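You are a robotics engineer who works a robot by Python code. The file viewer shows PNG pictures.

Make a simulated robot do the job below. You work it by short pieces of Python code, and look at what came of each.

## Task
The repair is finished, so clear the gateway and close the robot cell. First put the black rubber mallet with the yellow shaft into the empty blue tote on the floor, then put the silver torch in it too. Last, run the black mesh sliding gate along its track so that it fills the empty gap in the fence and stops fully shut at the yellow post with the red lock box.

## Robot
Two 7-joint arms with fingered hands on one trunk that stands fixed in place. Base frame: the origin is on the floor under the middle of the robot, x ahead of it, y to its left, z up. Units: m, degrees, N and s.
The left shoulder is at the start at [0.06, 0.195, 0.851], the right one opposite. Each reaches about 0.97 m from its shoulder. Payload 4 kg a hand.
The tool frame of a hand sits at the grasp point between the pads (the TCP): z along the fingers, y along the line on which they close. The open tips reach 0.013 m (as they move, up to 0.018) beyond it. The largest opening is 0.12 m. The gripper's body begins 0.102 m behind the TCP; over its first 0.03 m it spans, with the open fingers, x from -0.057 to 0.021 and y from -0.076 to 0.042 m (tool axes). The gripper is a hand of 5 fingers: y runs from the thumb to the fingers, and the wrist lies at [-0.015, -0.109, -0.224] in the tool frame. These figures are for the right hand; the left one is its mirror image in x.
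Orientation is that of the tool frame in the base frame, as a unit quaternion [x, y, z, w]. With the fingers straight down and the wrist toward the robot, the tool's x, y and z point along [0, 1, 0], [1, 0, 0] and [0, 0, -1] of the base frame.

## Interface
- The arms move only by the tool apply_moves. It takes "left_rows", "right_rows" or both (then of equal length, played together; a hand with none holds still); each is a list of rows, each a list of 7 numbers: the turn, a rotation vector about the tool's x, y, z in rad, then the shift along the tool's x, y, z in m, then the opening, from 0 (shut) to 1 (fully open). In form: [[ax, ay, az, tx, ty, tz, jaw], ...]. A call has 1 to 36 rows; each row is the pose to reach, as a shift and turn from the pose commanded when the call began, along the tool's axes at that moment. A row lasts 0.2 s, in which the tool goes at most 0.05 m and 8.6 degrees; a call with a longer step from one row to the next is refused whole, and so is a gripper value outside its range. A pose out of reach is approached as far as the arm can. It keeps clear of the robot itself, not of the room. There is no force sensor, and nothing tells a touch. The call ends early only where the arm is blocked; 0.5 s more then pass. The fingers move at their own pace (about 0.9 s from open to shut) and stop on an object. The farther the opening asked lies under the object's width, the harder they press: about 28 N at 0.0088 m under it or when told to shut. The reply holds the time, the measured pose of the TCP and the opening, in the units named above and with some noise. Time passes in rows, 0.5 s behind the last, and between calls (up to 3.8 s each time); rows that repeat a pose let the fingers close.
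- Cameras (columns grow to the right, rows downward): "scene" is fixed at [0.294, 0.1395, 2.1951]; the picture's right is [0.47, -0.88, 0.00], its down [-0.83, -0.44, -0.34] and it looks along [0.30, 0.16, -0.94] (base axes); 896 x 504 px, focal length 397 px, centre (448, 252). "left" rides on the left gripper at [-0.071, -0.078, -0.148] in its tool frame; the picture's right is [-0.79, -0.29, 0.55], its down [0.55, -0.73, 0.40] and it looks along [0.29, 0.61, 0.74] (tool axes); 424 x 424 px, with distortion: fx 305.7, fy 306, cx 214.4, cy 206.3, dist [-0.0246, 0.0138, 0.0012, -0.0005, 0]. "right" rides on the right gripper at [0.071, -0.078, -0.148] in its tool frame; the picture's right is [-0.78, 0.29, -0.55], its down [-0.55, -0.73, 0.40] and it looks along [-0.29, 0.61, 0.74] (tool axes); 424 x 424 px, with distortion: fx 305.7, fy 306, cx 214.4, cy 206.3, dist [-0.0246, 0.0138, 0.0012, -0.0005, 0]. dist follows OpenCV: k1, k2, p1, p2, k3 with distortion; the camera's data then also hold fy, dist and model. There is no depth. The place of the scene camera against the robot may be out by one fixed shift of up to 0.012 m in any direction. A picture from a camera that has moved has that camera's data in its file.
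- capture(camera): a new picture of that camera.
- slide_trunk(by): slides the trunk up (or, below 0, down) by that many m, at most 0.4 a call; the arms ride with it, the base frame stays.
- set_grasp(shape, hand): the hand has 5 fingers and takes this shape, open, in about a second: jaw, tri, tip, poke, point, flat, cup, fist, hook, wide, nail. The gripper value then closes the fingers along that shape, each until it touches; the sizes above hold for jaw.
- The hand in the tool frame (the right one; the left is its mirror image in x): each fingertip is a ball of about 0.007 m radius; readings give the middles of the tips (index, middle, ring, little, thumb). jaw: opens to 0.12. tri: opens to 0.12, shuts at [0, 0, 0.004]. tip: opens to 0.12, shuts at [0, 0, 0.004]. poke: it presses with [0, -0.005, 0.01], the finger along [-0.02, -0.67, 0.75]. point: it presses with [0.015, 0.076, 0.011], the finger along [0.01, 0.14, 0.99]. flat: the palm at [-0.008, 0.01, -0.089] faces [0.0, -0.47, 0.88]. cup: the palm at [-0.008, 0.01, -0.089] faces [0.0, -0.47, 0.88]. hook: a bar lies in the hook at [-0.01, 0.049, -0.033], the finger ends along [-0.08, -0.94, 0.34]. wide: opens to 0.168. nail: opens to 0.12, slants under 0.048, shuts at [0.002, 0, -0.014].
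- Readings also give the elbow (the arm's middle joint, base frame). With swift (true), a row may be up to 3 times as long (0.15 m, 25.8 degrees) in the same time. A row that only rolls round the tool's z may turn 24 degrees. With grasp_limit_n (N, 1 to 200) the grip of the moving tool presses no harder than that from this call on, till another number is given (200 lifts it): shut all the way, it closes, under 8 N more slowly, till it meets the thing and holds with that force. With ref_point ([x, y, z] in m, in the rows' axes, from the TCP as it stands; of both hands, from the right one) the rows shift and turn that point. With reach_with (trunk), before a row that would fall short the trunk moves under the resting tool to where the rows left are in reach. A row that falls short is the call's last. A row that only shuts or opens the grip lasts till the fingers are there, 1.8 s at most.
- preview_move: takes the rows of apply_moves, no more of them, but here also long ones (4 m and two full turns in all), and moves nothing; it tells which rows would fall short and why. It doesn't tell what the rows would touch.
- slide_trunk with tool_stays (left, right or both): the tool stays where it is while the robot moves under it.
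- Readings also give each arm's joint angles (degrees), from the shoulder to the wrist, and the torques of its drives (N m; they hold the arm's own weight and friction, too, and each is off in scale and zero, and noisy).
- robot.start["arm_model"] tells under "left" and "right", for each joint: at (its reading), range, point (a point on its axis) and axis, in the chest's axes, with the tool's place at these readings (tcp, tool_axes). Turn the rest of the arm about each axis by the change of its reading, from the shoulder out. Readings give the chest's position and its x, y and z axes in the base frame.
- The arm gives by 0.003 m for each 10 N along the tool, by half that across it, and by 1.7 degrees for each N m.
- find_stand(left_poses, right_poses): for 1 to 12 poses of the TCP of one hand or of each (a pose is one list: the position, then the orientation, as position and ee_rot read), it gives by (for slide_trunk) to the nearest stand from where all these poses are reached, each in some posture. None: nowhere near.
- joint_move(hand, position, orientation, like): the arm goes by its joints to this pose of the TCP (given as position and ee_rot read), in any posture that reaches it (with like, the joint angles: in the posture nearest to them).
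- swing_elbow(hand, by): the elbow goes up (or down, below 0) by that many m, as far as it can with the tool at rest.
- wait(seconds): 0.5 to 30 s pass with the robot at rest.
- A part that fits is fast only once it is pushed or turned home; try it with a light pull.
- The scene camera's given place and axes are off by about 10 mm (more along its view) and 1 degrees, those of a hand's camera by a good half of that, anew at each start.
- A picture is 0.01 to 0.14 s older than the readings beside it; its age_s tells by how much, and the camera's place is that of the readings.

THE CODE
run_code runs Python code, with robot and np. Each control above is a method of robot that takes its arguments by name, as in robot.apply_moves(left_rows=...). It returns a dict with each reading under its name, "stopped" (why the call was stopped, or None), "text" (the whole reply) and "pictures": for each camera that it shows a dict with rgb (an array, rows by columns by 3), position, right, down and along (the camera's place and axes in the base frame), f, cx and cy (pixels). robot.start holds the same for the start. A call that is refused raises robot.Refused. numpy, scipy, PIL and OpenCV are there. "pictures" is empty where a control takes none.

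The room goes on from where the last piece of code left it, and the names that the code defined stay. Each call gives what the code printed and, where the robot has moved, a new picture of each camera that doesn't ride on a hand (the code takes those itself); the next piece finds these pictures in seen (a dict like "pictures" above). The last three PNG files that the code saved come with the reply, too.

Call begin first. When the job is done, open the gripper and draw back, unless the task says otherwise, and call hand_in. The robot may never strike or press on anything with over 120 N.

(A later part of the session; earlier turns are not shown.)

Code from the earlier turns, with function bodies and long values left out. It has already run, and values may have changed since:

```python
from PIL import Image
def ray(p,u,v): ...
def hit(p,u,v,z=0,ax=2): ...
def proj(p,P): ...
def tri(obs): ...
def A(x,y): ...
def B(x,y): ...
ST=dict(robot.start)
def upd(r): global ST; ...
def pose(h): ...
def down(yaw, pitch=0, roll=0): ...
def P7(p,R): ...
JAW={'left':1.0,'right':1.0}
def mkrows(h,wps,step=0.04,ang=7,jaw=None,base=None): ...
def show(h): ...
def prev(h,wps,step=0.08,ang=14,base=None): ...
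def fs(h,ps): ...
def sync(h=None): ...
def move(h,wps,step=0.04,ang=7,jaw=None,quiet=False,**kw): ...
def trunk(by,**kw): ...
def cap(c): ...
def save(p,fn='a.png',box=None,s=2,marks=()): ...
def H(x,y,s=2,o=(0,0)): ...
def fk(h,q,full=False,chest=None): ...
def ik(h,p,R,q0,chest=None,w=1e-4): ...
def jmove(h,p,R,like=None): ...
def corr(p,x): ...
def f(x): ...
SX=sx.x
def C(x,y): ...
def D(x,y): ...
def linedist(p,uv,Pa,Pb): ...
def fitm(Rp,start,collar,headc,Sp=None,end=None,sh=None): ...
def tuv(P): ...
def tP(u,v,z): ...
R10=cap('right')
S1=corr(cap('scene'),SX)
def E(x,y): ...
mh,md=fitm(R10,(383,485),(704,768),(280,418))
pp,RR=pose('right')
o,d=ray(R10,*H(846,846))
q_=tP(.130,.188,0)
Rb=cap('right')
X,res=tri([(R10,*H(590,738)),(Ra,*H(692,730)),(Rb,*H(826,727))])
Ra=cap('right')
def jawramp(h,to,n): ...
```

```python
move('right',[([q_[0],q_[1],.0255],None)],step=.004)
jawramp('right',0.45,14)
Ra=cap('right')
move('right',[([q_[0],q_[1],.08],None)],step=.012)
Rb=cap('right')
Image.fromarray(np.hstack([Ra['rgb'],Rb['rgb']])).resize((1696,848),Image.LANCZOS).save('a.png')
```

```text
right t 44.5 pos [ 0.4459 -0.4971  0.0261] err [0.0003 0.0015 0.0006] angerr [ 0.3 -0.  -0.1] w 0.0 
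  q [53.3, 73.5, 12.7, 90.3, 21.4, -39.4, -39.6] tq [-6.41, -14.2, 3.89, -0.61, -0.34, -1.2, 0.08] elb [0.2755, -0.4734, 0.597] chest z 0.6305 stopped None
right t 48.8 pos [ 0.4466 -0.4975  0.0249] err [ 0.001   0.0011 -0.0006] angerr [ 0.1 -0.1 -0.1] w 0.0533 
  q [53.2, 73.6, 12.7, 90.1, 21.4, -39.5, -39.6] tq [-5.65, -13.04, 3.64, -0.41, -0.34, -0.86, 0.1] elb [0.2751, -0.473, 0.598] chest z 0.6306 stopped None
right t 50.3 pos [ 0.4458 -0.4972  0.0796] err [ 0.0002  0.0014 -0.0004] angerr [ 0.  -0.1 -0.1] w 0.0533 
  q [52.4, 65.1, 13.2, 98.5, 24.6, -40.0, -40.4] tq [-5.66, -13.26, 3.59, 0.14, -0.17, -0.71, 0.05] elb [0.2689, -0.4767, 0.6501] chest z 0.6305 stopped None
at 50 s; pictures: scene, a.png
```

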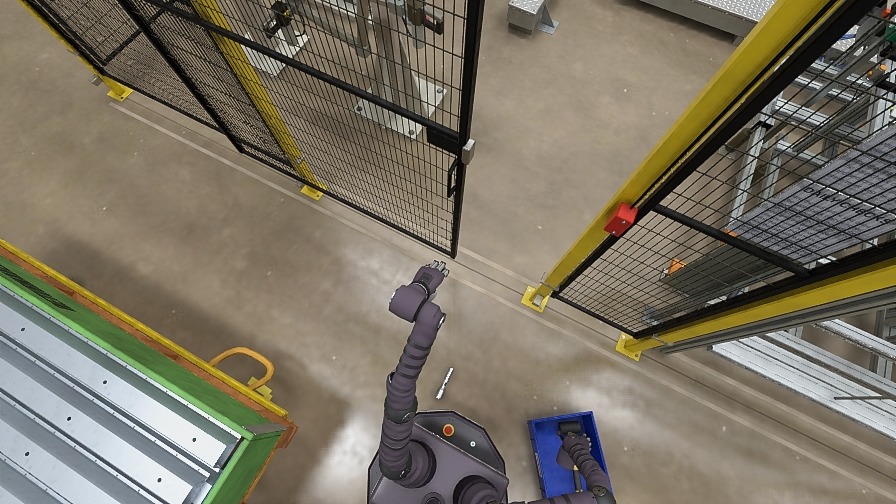

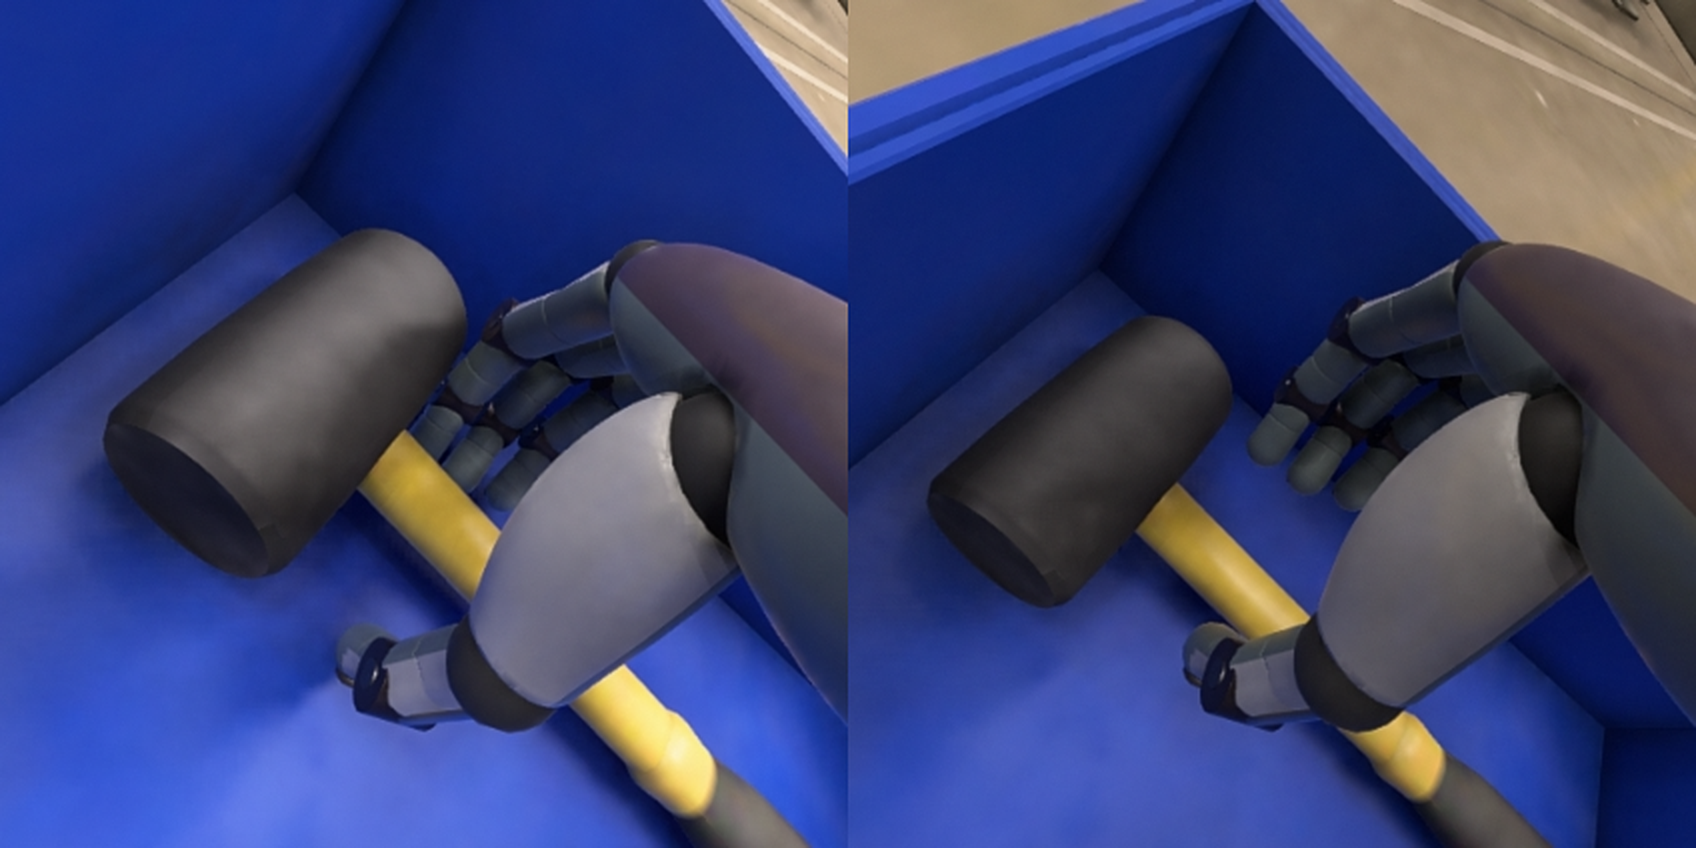

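```python
move('right',[([q_[0],q_[1],.28],None)],step=.03)
R11=cap('right');save(R11,'a.png')
for roll in(0,8,15):
    print(roll,fs('right',[P7([.40,.18,.018],down(93,0,roll))]))
    prev('right',[([.55,-.2,.28],down(0)),([.5,.05,.25],down(70,0,roll)),([.40,.18,.12],down(93,0,roll)),([.40,.18,.018],down(93,0,roll))])
```

```text
right t 52.1 pos [ 0.4443 -0.4975  0.2796] err [-0.0013  0.0011 -0.0004] angerr [ 0.  -0.1 -0.1] w 0.0533 
  q [44.0, 33.3, 9.8, 116.5, 45.1, -29.4, -49.7] tq [-5.62, -11.61, 2.78, -2.14, -0.24, -0.67, 0.04] elb [0.2295, -0.4328, 0.8364] chest z 0.6304 stopped None
0 0.0
every row is in reach
right fingertips at the last pose, as now bent (base frame): [[0.391, 0.214, 0.013], [0.409, 0.215, 0.013], [0.426, 0.216, 0.018], [0.44, 0.219, 0.033], [0.402, 0.145, 0.014]]
8 0.0
every row is in reach
right fingertips at the last pose, as now bent (base frame): [[0.391, 0.214, 0.014], [0.408, 0.215, 0.011], [0.426, 0.216, 0.014], [0.442, 0.219, 0.027], [0.401, 0.145, 0.014]]
15 0.0
every row is in reach
right fingertips at the last pose, as now bent (base frame): [[0.39, 0.214, 0.015], [0.408, 0.215, 0.01], [0.425, 0.216, 0.011], [0.442, 0.219, 0.022], [0.401, 0.145, 0.014]]
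at 52 s; pictures: scene, a.png
```

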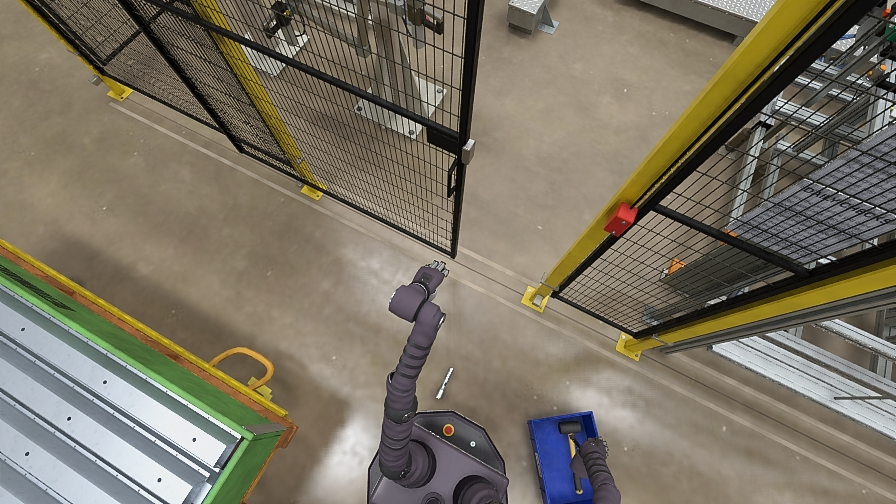

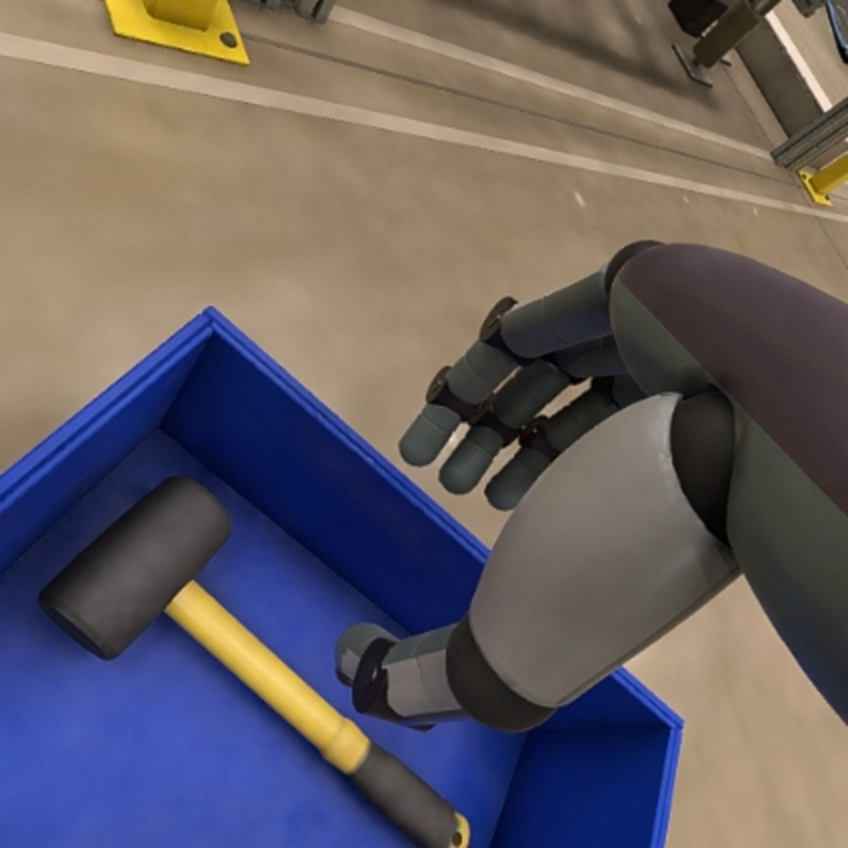

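```python
for n,uv,z in [('head',(135,568),.04),('hl',(72,625),.04),('collar',(358,760),.025),('end',(462,835),.022)]: print(n,tuv(hit(R11,*H(*uv),z)))
move('right',[([.55,-.2,.28],down(0)),([.5,.03,.25],down(70,0,8)),([.45,.08,.2],down(93,0,8))],step=.04,ang=6,jaw=0.55)
Ta=cap('right')
move('right',[([.41,.16,.11],down(93,0,8))],step=.03)
Tb=cap('right')
Image.fromarray(np.hstack([Ta['rgb'],Tb['rgb']])).resize((1696,848),Image.LANCZOS).save('a.png')
```

```text
head [0.071  0.1991 0.04  ]
hl [0.0668 0.1575 0.04  ]
collar [0.2574 0.1931 0.025 ]
end [0.3525 0.1955 0.022 ]
right t 57.4 pos [0.4502 0.0801 0.1988] err [ 0.0002  0.0001 -0.0012] angerr [-0.2  0.   0.1] w 0.0652 
  q [-7.3, 69.7, 13.4, 96.5, 16.3, 19.8, -92.0] tq [-6.73, -12.62, 5.02, -1.63, 0.05, 0.11, 0.0] elb [0.3937, -0.1752, 0.7283] chest z 0.6301 stopped None
right t 58.9 pos [0.4104 0.1605 0.1084] err [ 0.0004  0.0005 -0.0016] angerr [-0.3  0.3 -0.1] w 0.0652 
  q [-12.6, 86.8, 15.0, 85.8, 15.0, 12.1, -89.5] tq [-6.8, -13.22, 5.24, -0.5, 0.03, -0.06, 0.03] elb [0.4046, -0.1068, 0.6476] chest z 0.6305 stopped None
at 59 s; pictures: scene, a.png
```

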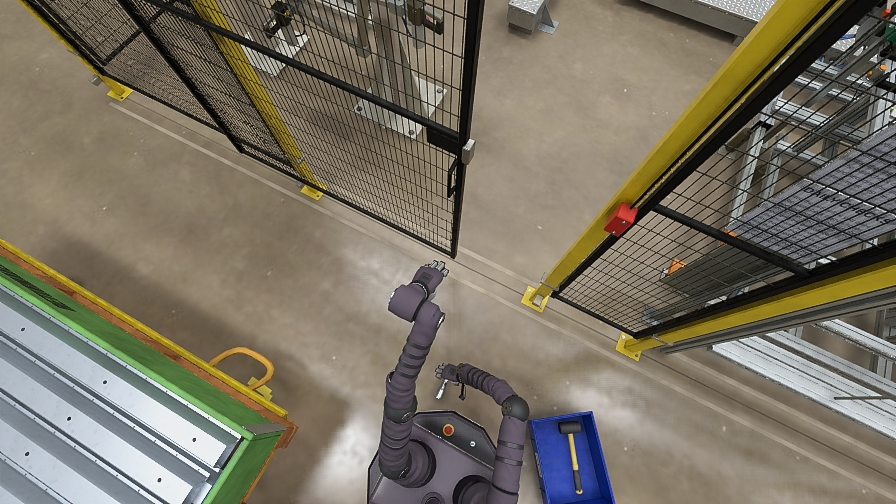

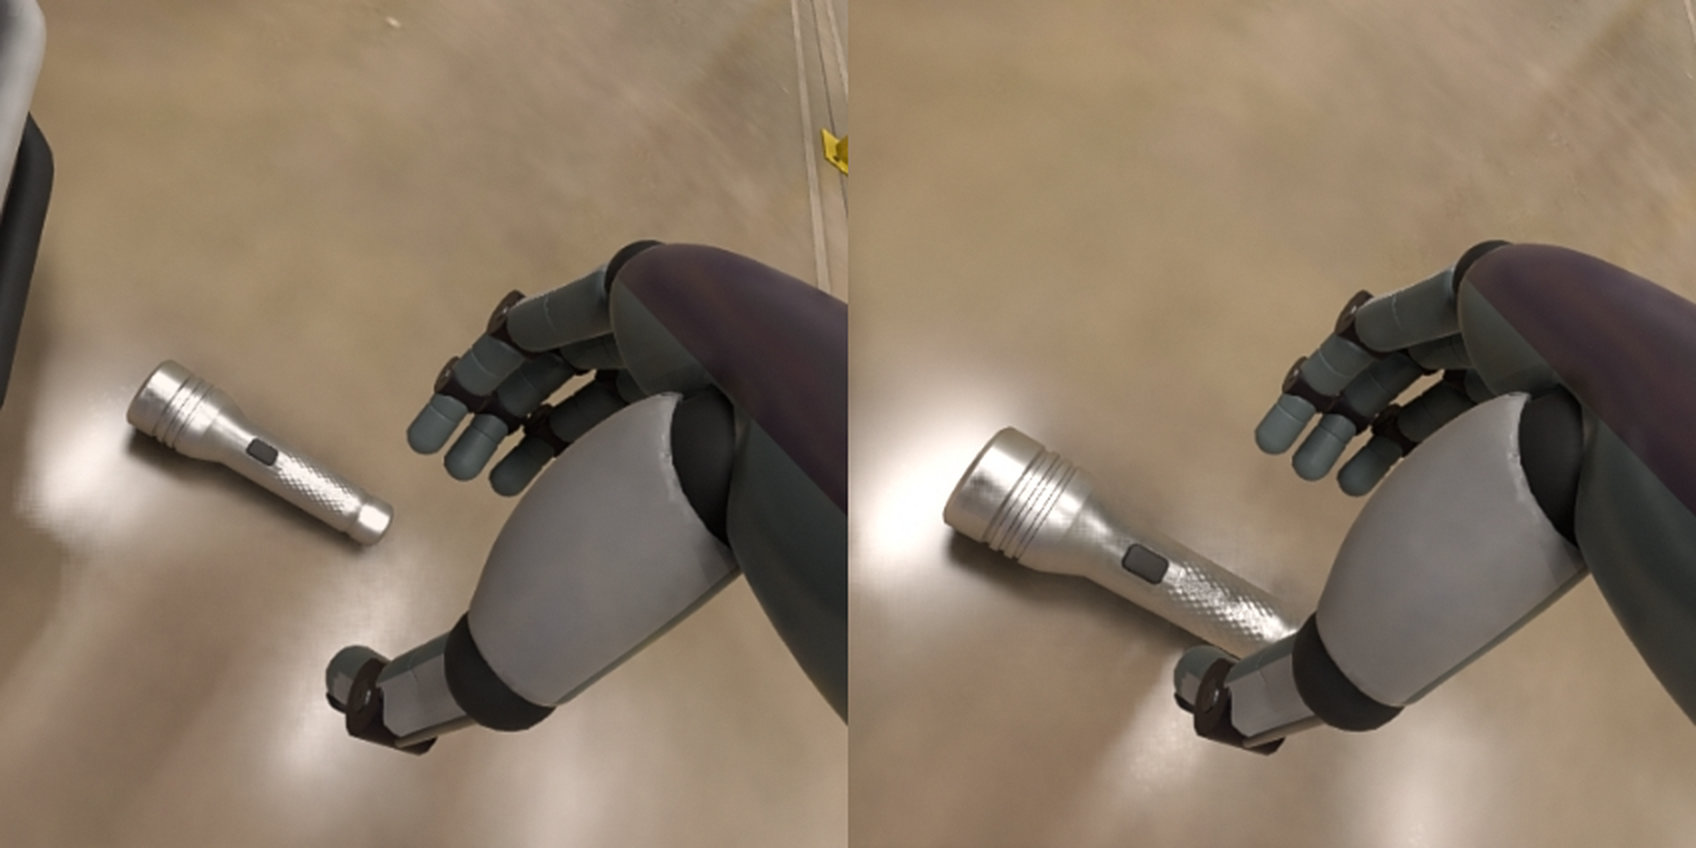

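```python
print('button',tri([(Ta,*H(262,451)),(Tb,*H(296,563))]))
print('head',tri([(Ta,*H(148,390)),(Tb,*H(130,472))]))
for n,p_,uv,z in [('head',Ta,(148,390),.024),('head',Tb,(130,472),.024),('headL',Tb,(160,427),.024),('headR',Tb,(98,520),.024),('tail',Ta,(382,526),.015),('barrel L',Tb,(400,583),.018),('barrel R',Tb,(352,637),.018),('bL',Ta,(330,471),.017),('bR',Ta,(306,510),.017)]:
    print(n,hit(p_,*H(*uv),z))
```

```text
button (array([0.3872, 0.1711, 0.0305]), [array([-0.3,  0.1]), array([ 0.4, -0.1])])
head (array([0.3125, 0.1749, 0.0167]), [array([0.1, 0. ]), array([-0.3, -0. ])])
head [0.3144 0.1711 0.024 ]
head [0.3142 0.1723 0.024 ]
headL [0.312  0.1947 0.024 ]
headR [0.3163 0.1508 0.024 ]
tail [0.4737 0.1772 0.015 ]
barrel L [0.4326 0.1906 0.018 ]
barrel R [0.4227 0.1602 0.018 ]
bL [0.4283 0.1906 0.017 ]
bR [0.4274 0.1598 0.017 ]
at 59 s; pictures: none, as the robot has not moved
```

```python
Rt=down(91.7,0,8);gt=np.array([.407,.1745,.0195])
move('right',[([gt[0],gt[1],.065],Rt)],step=.02,quiet=True)
move('right',[(gt,Rt)],step=.01)
Ta=cap('right')
move('right',[(gt,Rt)],jaw=0.0,grasp_limit_n=15)
print(ST['right_fingertips'])
Tb=cap('right')
Image.fromarray(np.hstack([Ta['rgb'],Tb['rgb']])).resize((1696,848),Image.LANCZOS).save('a.png')
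```

```text
right t 61.4 pos [0.4073 0.1747 0.0194] err [ 0.0003  0.0002 -0.0001] angerr [-0.1  0.  -0.1] w 0.0652 
  q [-10.5, 101.4, 15.9, 71.1, 10.2, 12.3, -89.7] tq [-6.36, -12.61, 4.9, -0.42, 0.02, 0.07, 0.05] elb [0.3909, -0.0917, 0.5566] chest z 0.6305 stopped None
right t 63.9 pos [0.4072 0.1747 0.0191] err [ 0.0002  0.0002 -0.0004] angerr [-0.1  0.  -0.1] w 0.0197 
  q [-10.5, 101.4, 15.9, 71.1, 10.2, 12.3, -89.7] tq [-6.65, -13.35, 5.19, -0.51, 0.09, 0.17, 0.11] elb [0.3909, -0.0917, 0.5566] chest z 0.6305 stopped None
[[0.006, 0.015, 0.0056], [-0.0106, 0.0137, 0.0046], [-0.0279, 0.0139, -0.0007], [-0.0417, 0.0109, -0.0146], [0.001, -0.0212, 0.0033]]
at 64 s; pictures: scene, a.png
```

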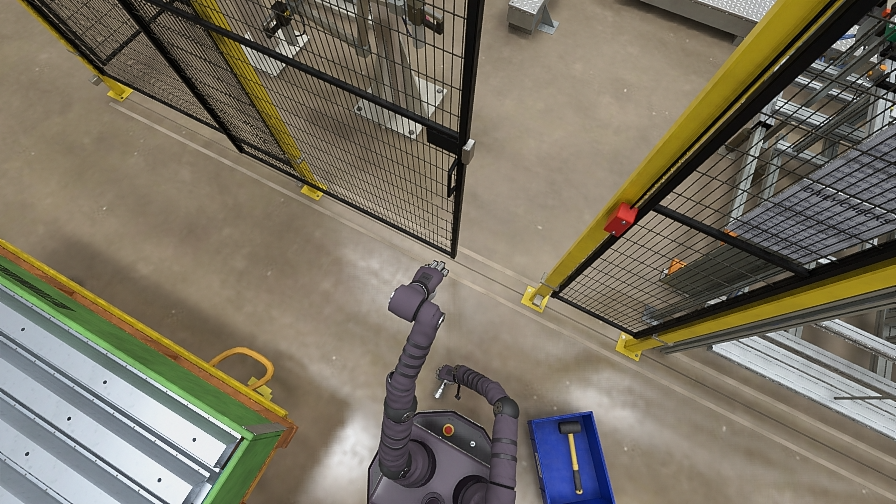

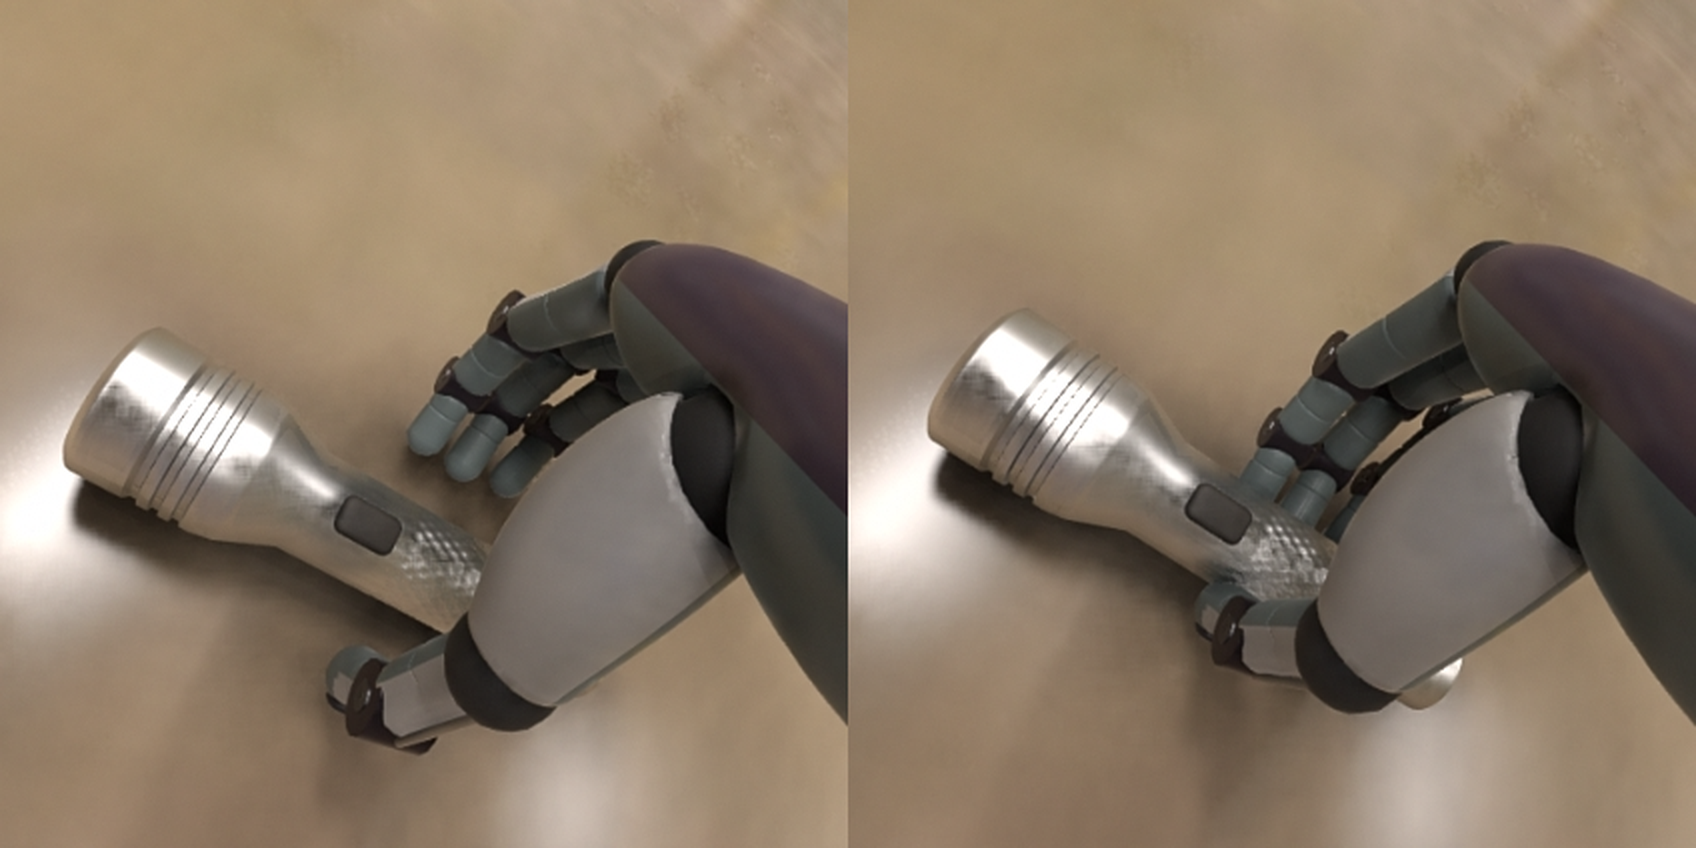

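```python
move('right',[(gt+[0.003,0,.03],Rt)],step=.006)
Ta=cap('right');print(ST['right_fingertips'])
move('right',[(gt+[0.01,-.005,.06],Rt)],step=.008)
upd(robot.wait(seconds=1))
Tb=cap('right');print(ST['right_fingertips'])
Image.fromarray(np.hstack([Ta['rgb'],Tb['rgb']])).resize((1696,848),Image.LANCZOS).save('a.png')
```

```text
right t 65.7 pos [0.41   0.1737 0.0496] err [ 0.     -0.0008  0.0001] angerr [-0.1 -0.1 -0.1] w 0.0193 
  q [-11.4, 96.4, 15.8, 76.5, 11.4, 11.3, -88.7] tq [-7.01, -13.5, 5.37, -0.92, 0.1, 0.16, 0.08] elb [0.395, -0.0928, 0.5856] chest z 0.6305 stopped None
[[0.006, 0.015, 0.0056], [-0.0106, 0.0137, 0.0046], [-0.0263, 0.0143, -0.0001], [-0.0421, 0.0125, -0.0154], [0.0013, -0.0232, 0.0041]]
right t 67.0 pos [0.4161 0.169  0.0803] err [-0.0009 -0.0005  0.0008] angerr [-0.1 -0.1 -0.1] w 0.0193 
  q [-11.9, 91.6, 15.6, 80.7, 12.2, 11.6, -87.7] tq [-7.17, -13.71, 5.16, -1.05, 0.15, 0.16, 0.15] elb [0.4036, -0.1022, 0.6171] chest z 0.6305 stopped None
[[0.006, 0.015, 0.0056], [-0.0106, 0.0137, 0.0046], [-0.0263, 0.0143, -0.0001], [-0.0421, 0.0125, -0.0154], [0.0006, -0.0229, 0.0042]]
at 68 s; pictures: scene, a.png
```

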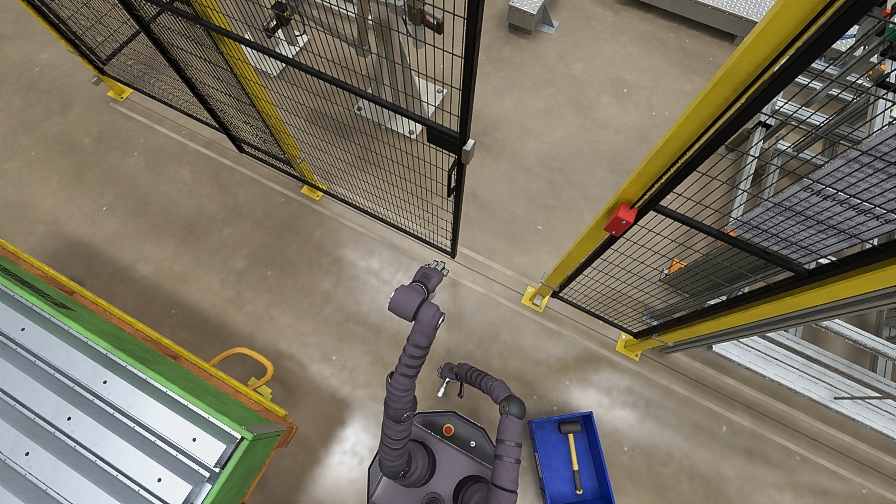

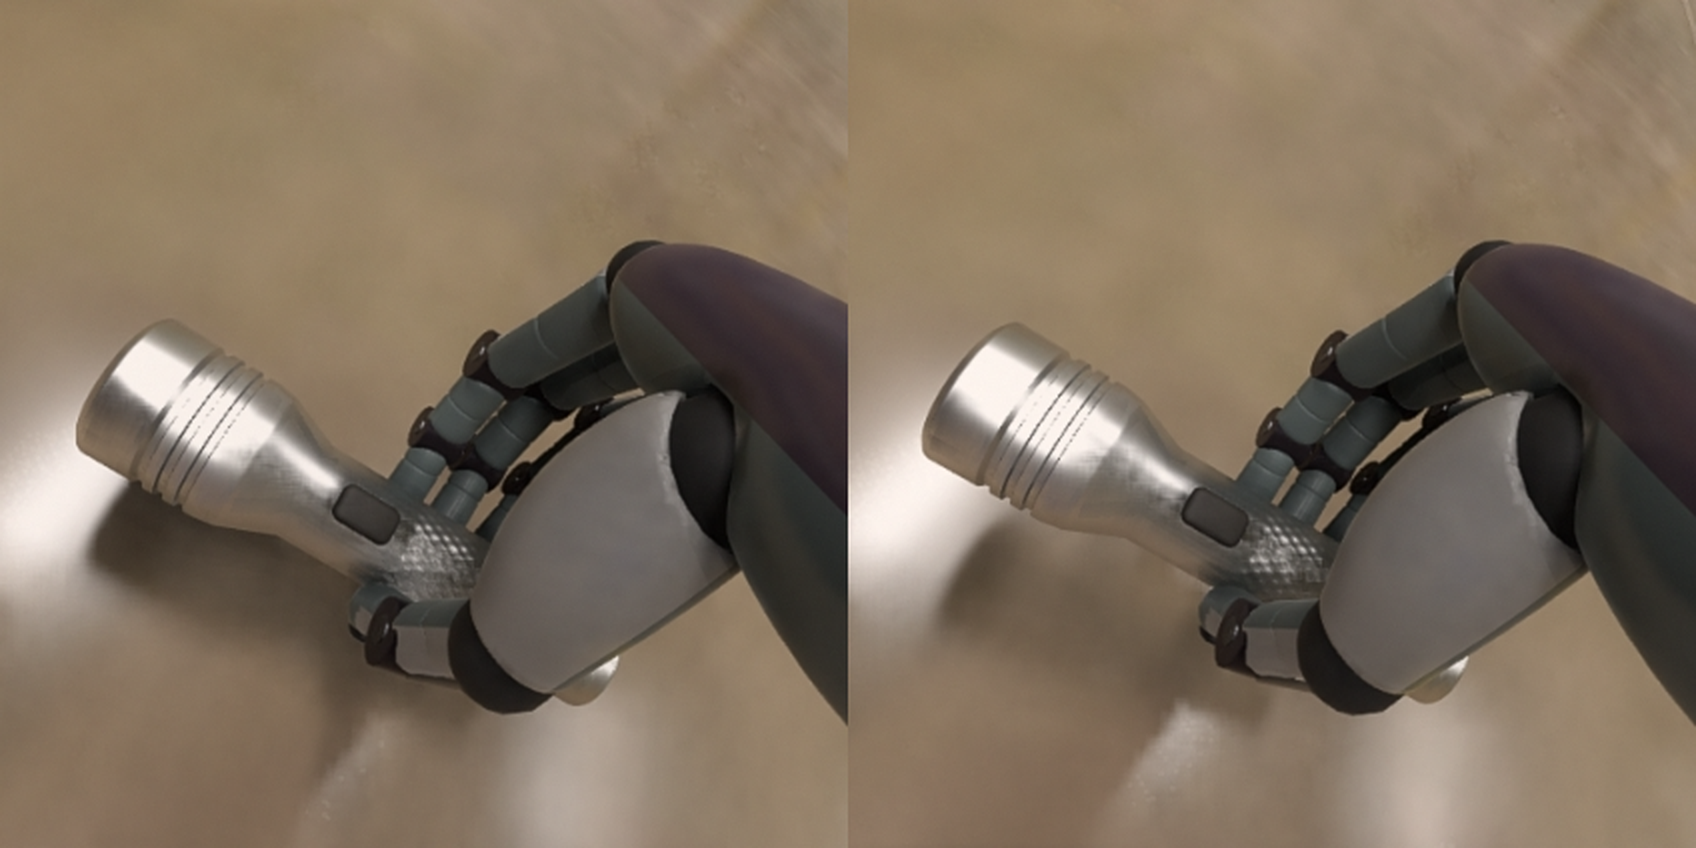

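```python
qt=tP(.235,.118,0);Rq=down(-54.6,0,8)
wp=[([.47,.13,.16],Rt),([.55,-.02,.24],down(45,0,8)),([.54,-.25,.26],down(-15,0,8)),([qt[0],qt[1],.24],Rq)]
prev('right',wp+[([qt[0],qt[1],.03],Rq)])
move('right',wp[:2],step=.02,ang=4)
Ta=cap('right');print(ST['right_fingertips'])
Image.fromarray(Ta['rgb']).resize((848,848),Image.LANCZOS).save('a.png')
```

```text
every row is in reach
right fingertips at the last pose, as now bent (base frame): [[0.333, -0.511, 0.026], [0.319, -0.52, 0.023], [0.306, -0.529, 0.026], [0.291, -0.538, 0.039], [0.306, -0.483, 0.026]]
right t 72.2 pos [ 0.5496 -0.0213  0.24  ] err [-0.0004 -0.0013 -0.    ] angerr [-0.2 -0.2  0.1] w 0.019 
  q [4.7, 58.3, 14.0, 102.2, 31.5, -0.9, -77.2] tq [-7.96, -12.99, 5.07, -2.01, -0.07, -0.03, 0.11] elb [0.3818, -0.2651, 0.7716] chest z 0.6303 stopped None
[[0.006, 0.015, 0.0056], [-0.0106, 0.0137, 0.0046], [-0.0263, 0.0143, -0.0001], [-0.0434, 0.0113, -0.0163], [0.0006, -0.0229, 0.0042]]
at 72 s; pictures: scene, a.png
```

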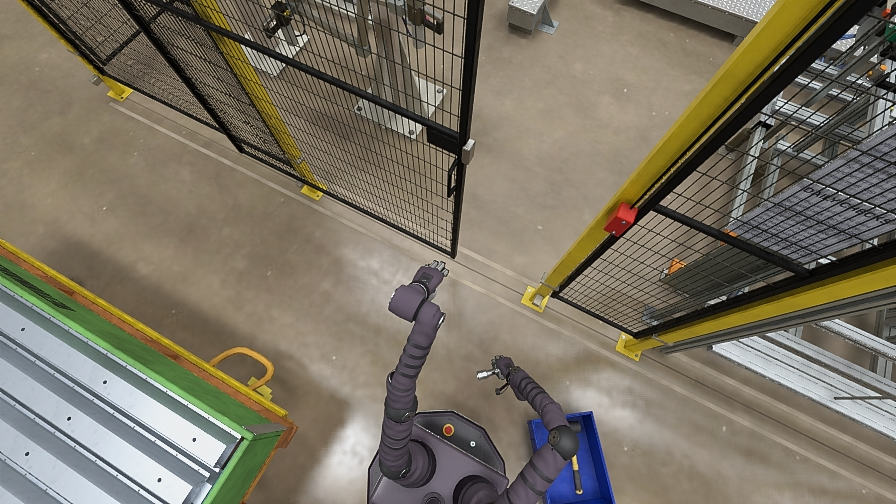

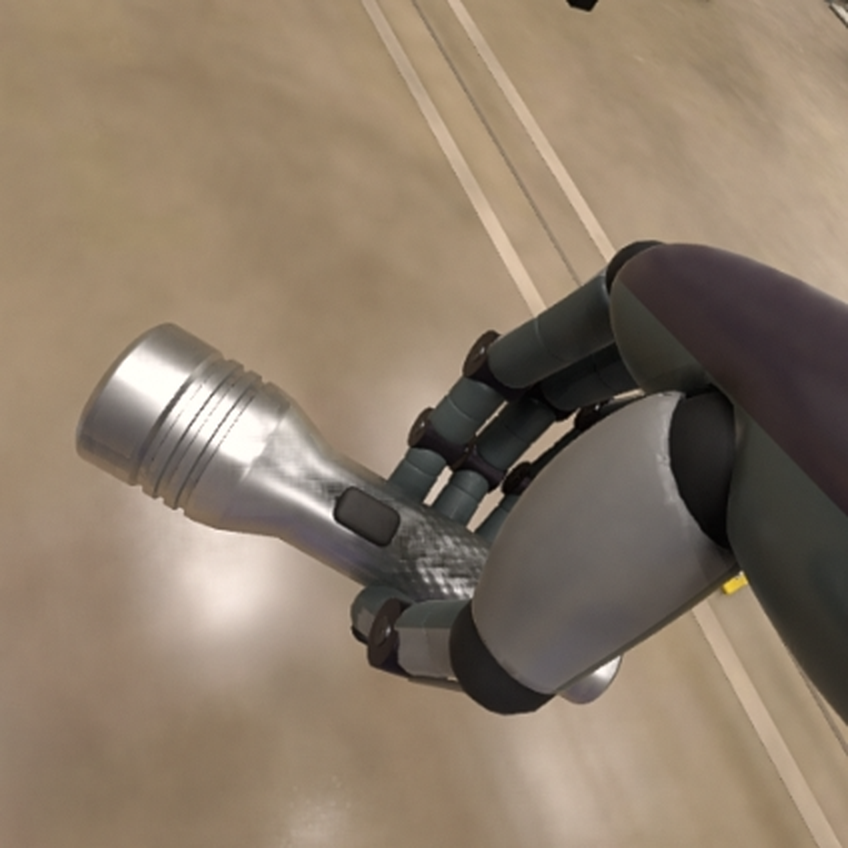

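```python
move('right',wp[2:],step=.02,ang=4)
Ta=cap('right')
move('right',[([qt[0],qt[1],.10],Rq)],step=.015)
Tb=cap('right');print(ST['right_fingertips'])
Image.fromarray(np.hstack([Ta['rgb'],Tb['rgb']])).resize((1696,848),Image.LANCZOS).save('a.png')
S1=corr(cap('scene'),SX);save(S1,'b.png',(480,360,680,504),5)
```

```text
right t 79.2 pos [ 0.3205 -0.5012  0.2411] err [0.0011 0.0013 0.0011] angerr [ 0.2 -0.1  0.2] w 0.0186 
  q [77.6, 35.8, 28.4, 133.0, 17.6, -41.6, -29.5] tq [-3.2, -10.86, 3.48, 0.04, -0.35, -0.97, 0.14] elb [0.1288, -0.4959, 0.8045] chest z 0.6295 stopped None
right t 81.6 pos [ 0.3204 -0.5043  0.1013] err [ 0.001  -0.0018  0.0013] angerr [ 0.2 -0.   0.2] w 0.0186 
  q [78.3, 60.1, 23.5, 117.9, 6.3, -48.6, -30.5] tq [-3.12, -11.81, 4.29, 1.83, -0.31, -0.94, 0.1] elb [0.1416, -0.5383, 0.6602] chest z 0.6298 stopped None
[[0.0071, 0.0153, 0.0049], [-0.0115, 0.0141, 0.0054], [-0.0274, 0.0139, 0.0004], [-0.0429, 0.013, -0.0163], [0.0006, -0.0229, 0.0042]]
at 82 s; pictures: scene, a.png, b.png
```

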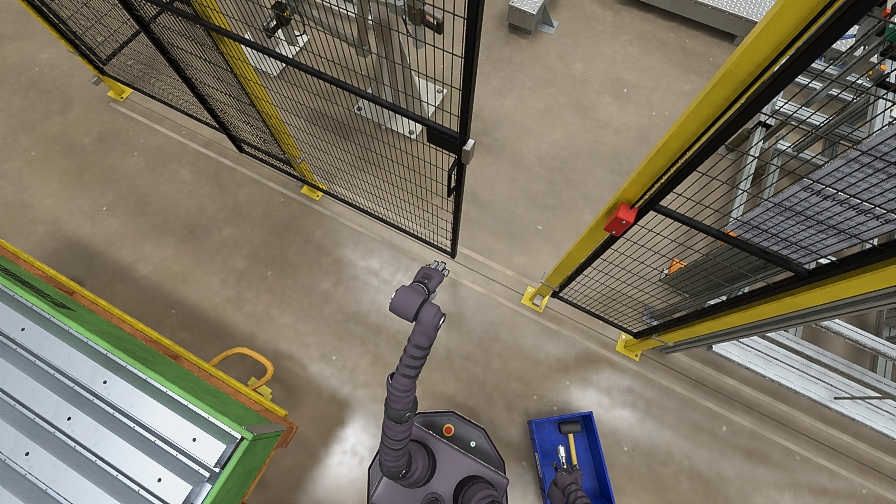

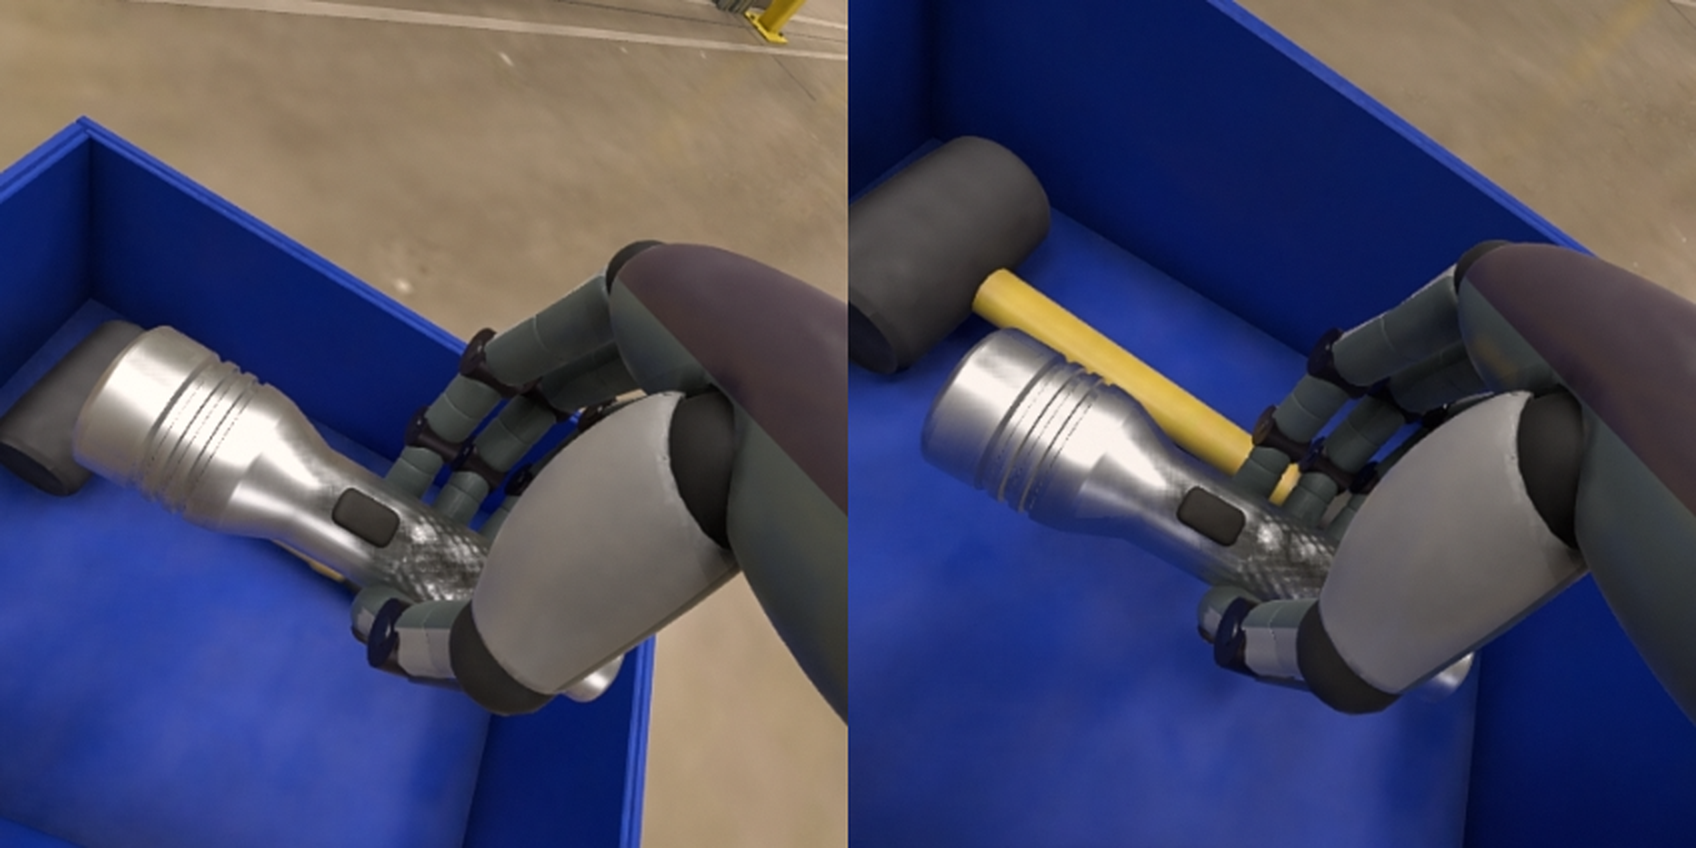

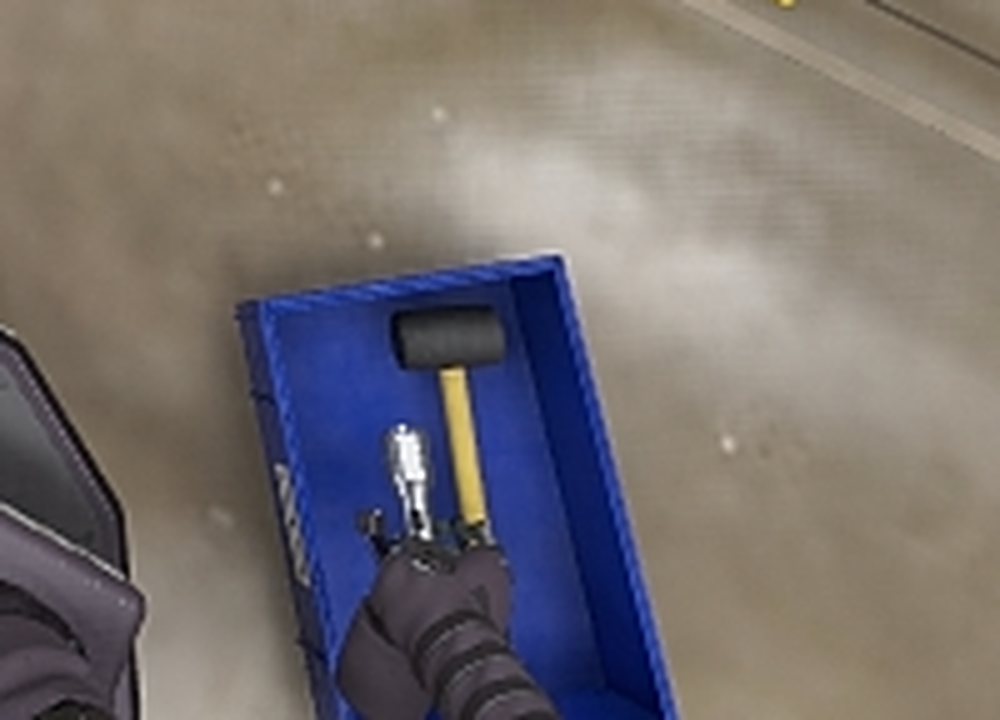

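```python
move('right',[([qt[0],qt[1],.045],Rq)],step=.012)
move('right',[([qt[0],qt[1],.036],Rq)],step=.003)
move('right',[([qt[0],qt[1],.0315],Rq)],step=.002)
Ta=cap('right')
Image.fromarray(Ta['rgb']).resize((848,848),Image.LANCZOS).save('a.png')
```

```text
right t 83.1 pos [ 0.3204 -0.5038  0.0473] err [ 0.001  -0.0013  0.0023] angerr [ 0.2 -0.   0.2] w 0.0187 
  q [78.1, 68.9, 21.9, 110.1, 2.7, -48.9, -30.4] tq [-3.26, -11.43, 4.34, 1.85, -0.34, -0.91, 0.07] elb [0.1446, -0.5402, 0.6061] chest z 0.6297 stopped None
right t 84.0 pos [ 0.319  -0.5027  0.0363] err [-0.0004 -0.0002  0.0003] angerr [ 0.2 -0.   0.2] w 0.0187 
  q [78.2, 70.3, 21.6, 108.7, 1.8, -48.8, -30.2] tq [-3.41, -11.63, 3.85, 1.66, -0.34, -0.86, 0.14] elb [0.1426, -0.5377, 0.5965] chest z 0.6297 stopped None
right t 85.0 pos [ 0.3197 -0.5007  0.0316] err [0.0003 0.0018 0.0001] angerr [ 0.2 -0.   0.2] w 0.0187 
  q [78.0, 71.0, 21.4, 108.0, 1.6, -48.9, -30.1] tq [-3.55, -11.63, 4.02, 1.52, -0.37, -0.98, 0.12] elb [0.1434, -0.536, 0.5931] chest z 0.6297 stopped None
at 85 s; pictures: scene, a.png
```

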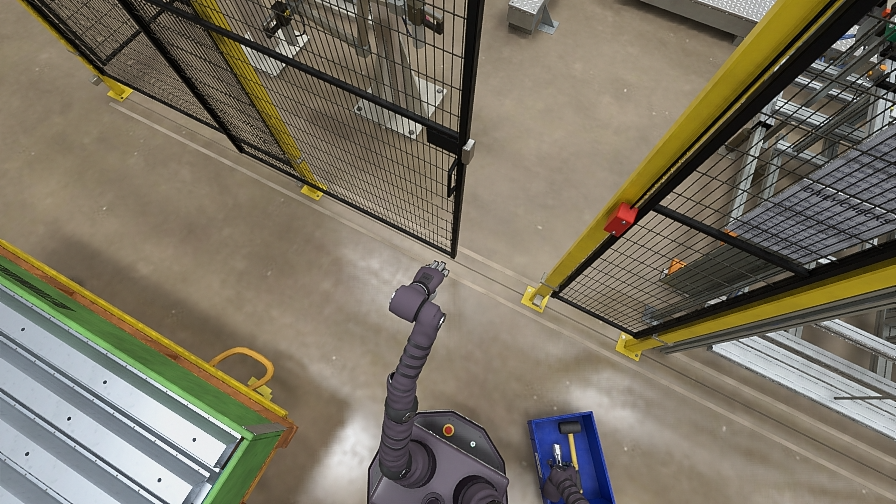

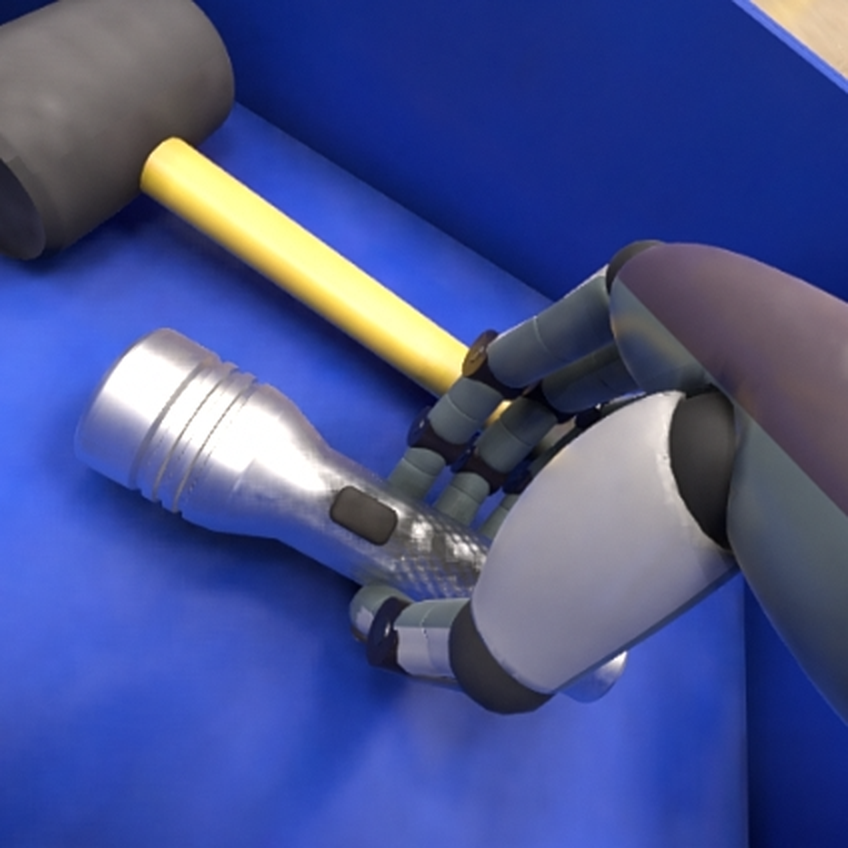

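```python
move('right',[([qt[0],qt[1],.029],Rq)],step=.002)
JAW['right']=0.08
jawramp('right',0.42,10)
Ta=cap('right')
move('right',[([qt[0],qt[1],.08],Rq)],step=.012,quiet=True)
move('right',[([qt[0]+.02,qt[1],.25],Rq)],step=.03)
Tb=cap('right')
Image.fromarray(np.hstack([Ta['rgb'],Tb['rgb']])).resize((1696,848),Image.LANCZOS).save('a.png')
```

```text
right t 85.8 pos [ 0.3196 -0.5018  0.0295] err [0.0002 0.0007 0.0005] angerr [ 0.2 -0.   0.2] w 0.0186 
  q [78.0, 71.5, 21.3, 107.7, 1.4, -48.9, -30.1] tq [-3.13, -11.38, 3.91, 2.07, -0.36, -0.95, 0.11] elb [0.1419, -0.535, 0.5934] chest z 0.6297 stopped None
right t 89.0 pos [ 0.3197 -0.5018  0.0296] err [0.0003 0.0007 0.0006] angerr [ 0.2 -0.1  0.2] w 0.049 
  q [78.1, 71.5, 21.4, 107.7, 1.3, -48.9, -30.0] tq [-3.47, -11.36, 3.8, 1.91, -0.24, -0.82, 0.02] elb [0.1419, -0.535, 0.5934] chest z 0.6297 stopped None
right t 92.3 pos [ 0.3414 -0.5014  0.2509] err [0.002  0.0011 0.0009] angerr [ 0.1 -0.1  0.2] w 0.049 
  q [73.8, 34.7, 28.0, 131.1, 22.2, -40.1, -30.8] tq [-3.96, -10.61, 3.16, -0.26, -0.23, -0.74, 0.04] elb [0.1408, -0.489, 0.8097] chest z 0.6296 stopped None
at 92 s; pictures: scene, a.png
```

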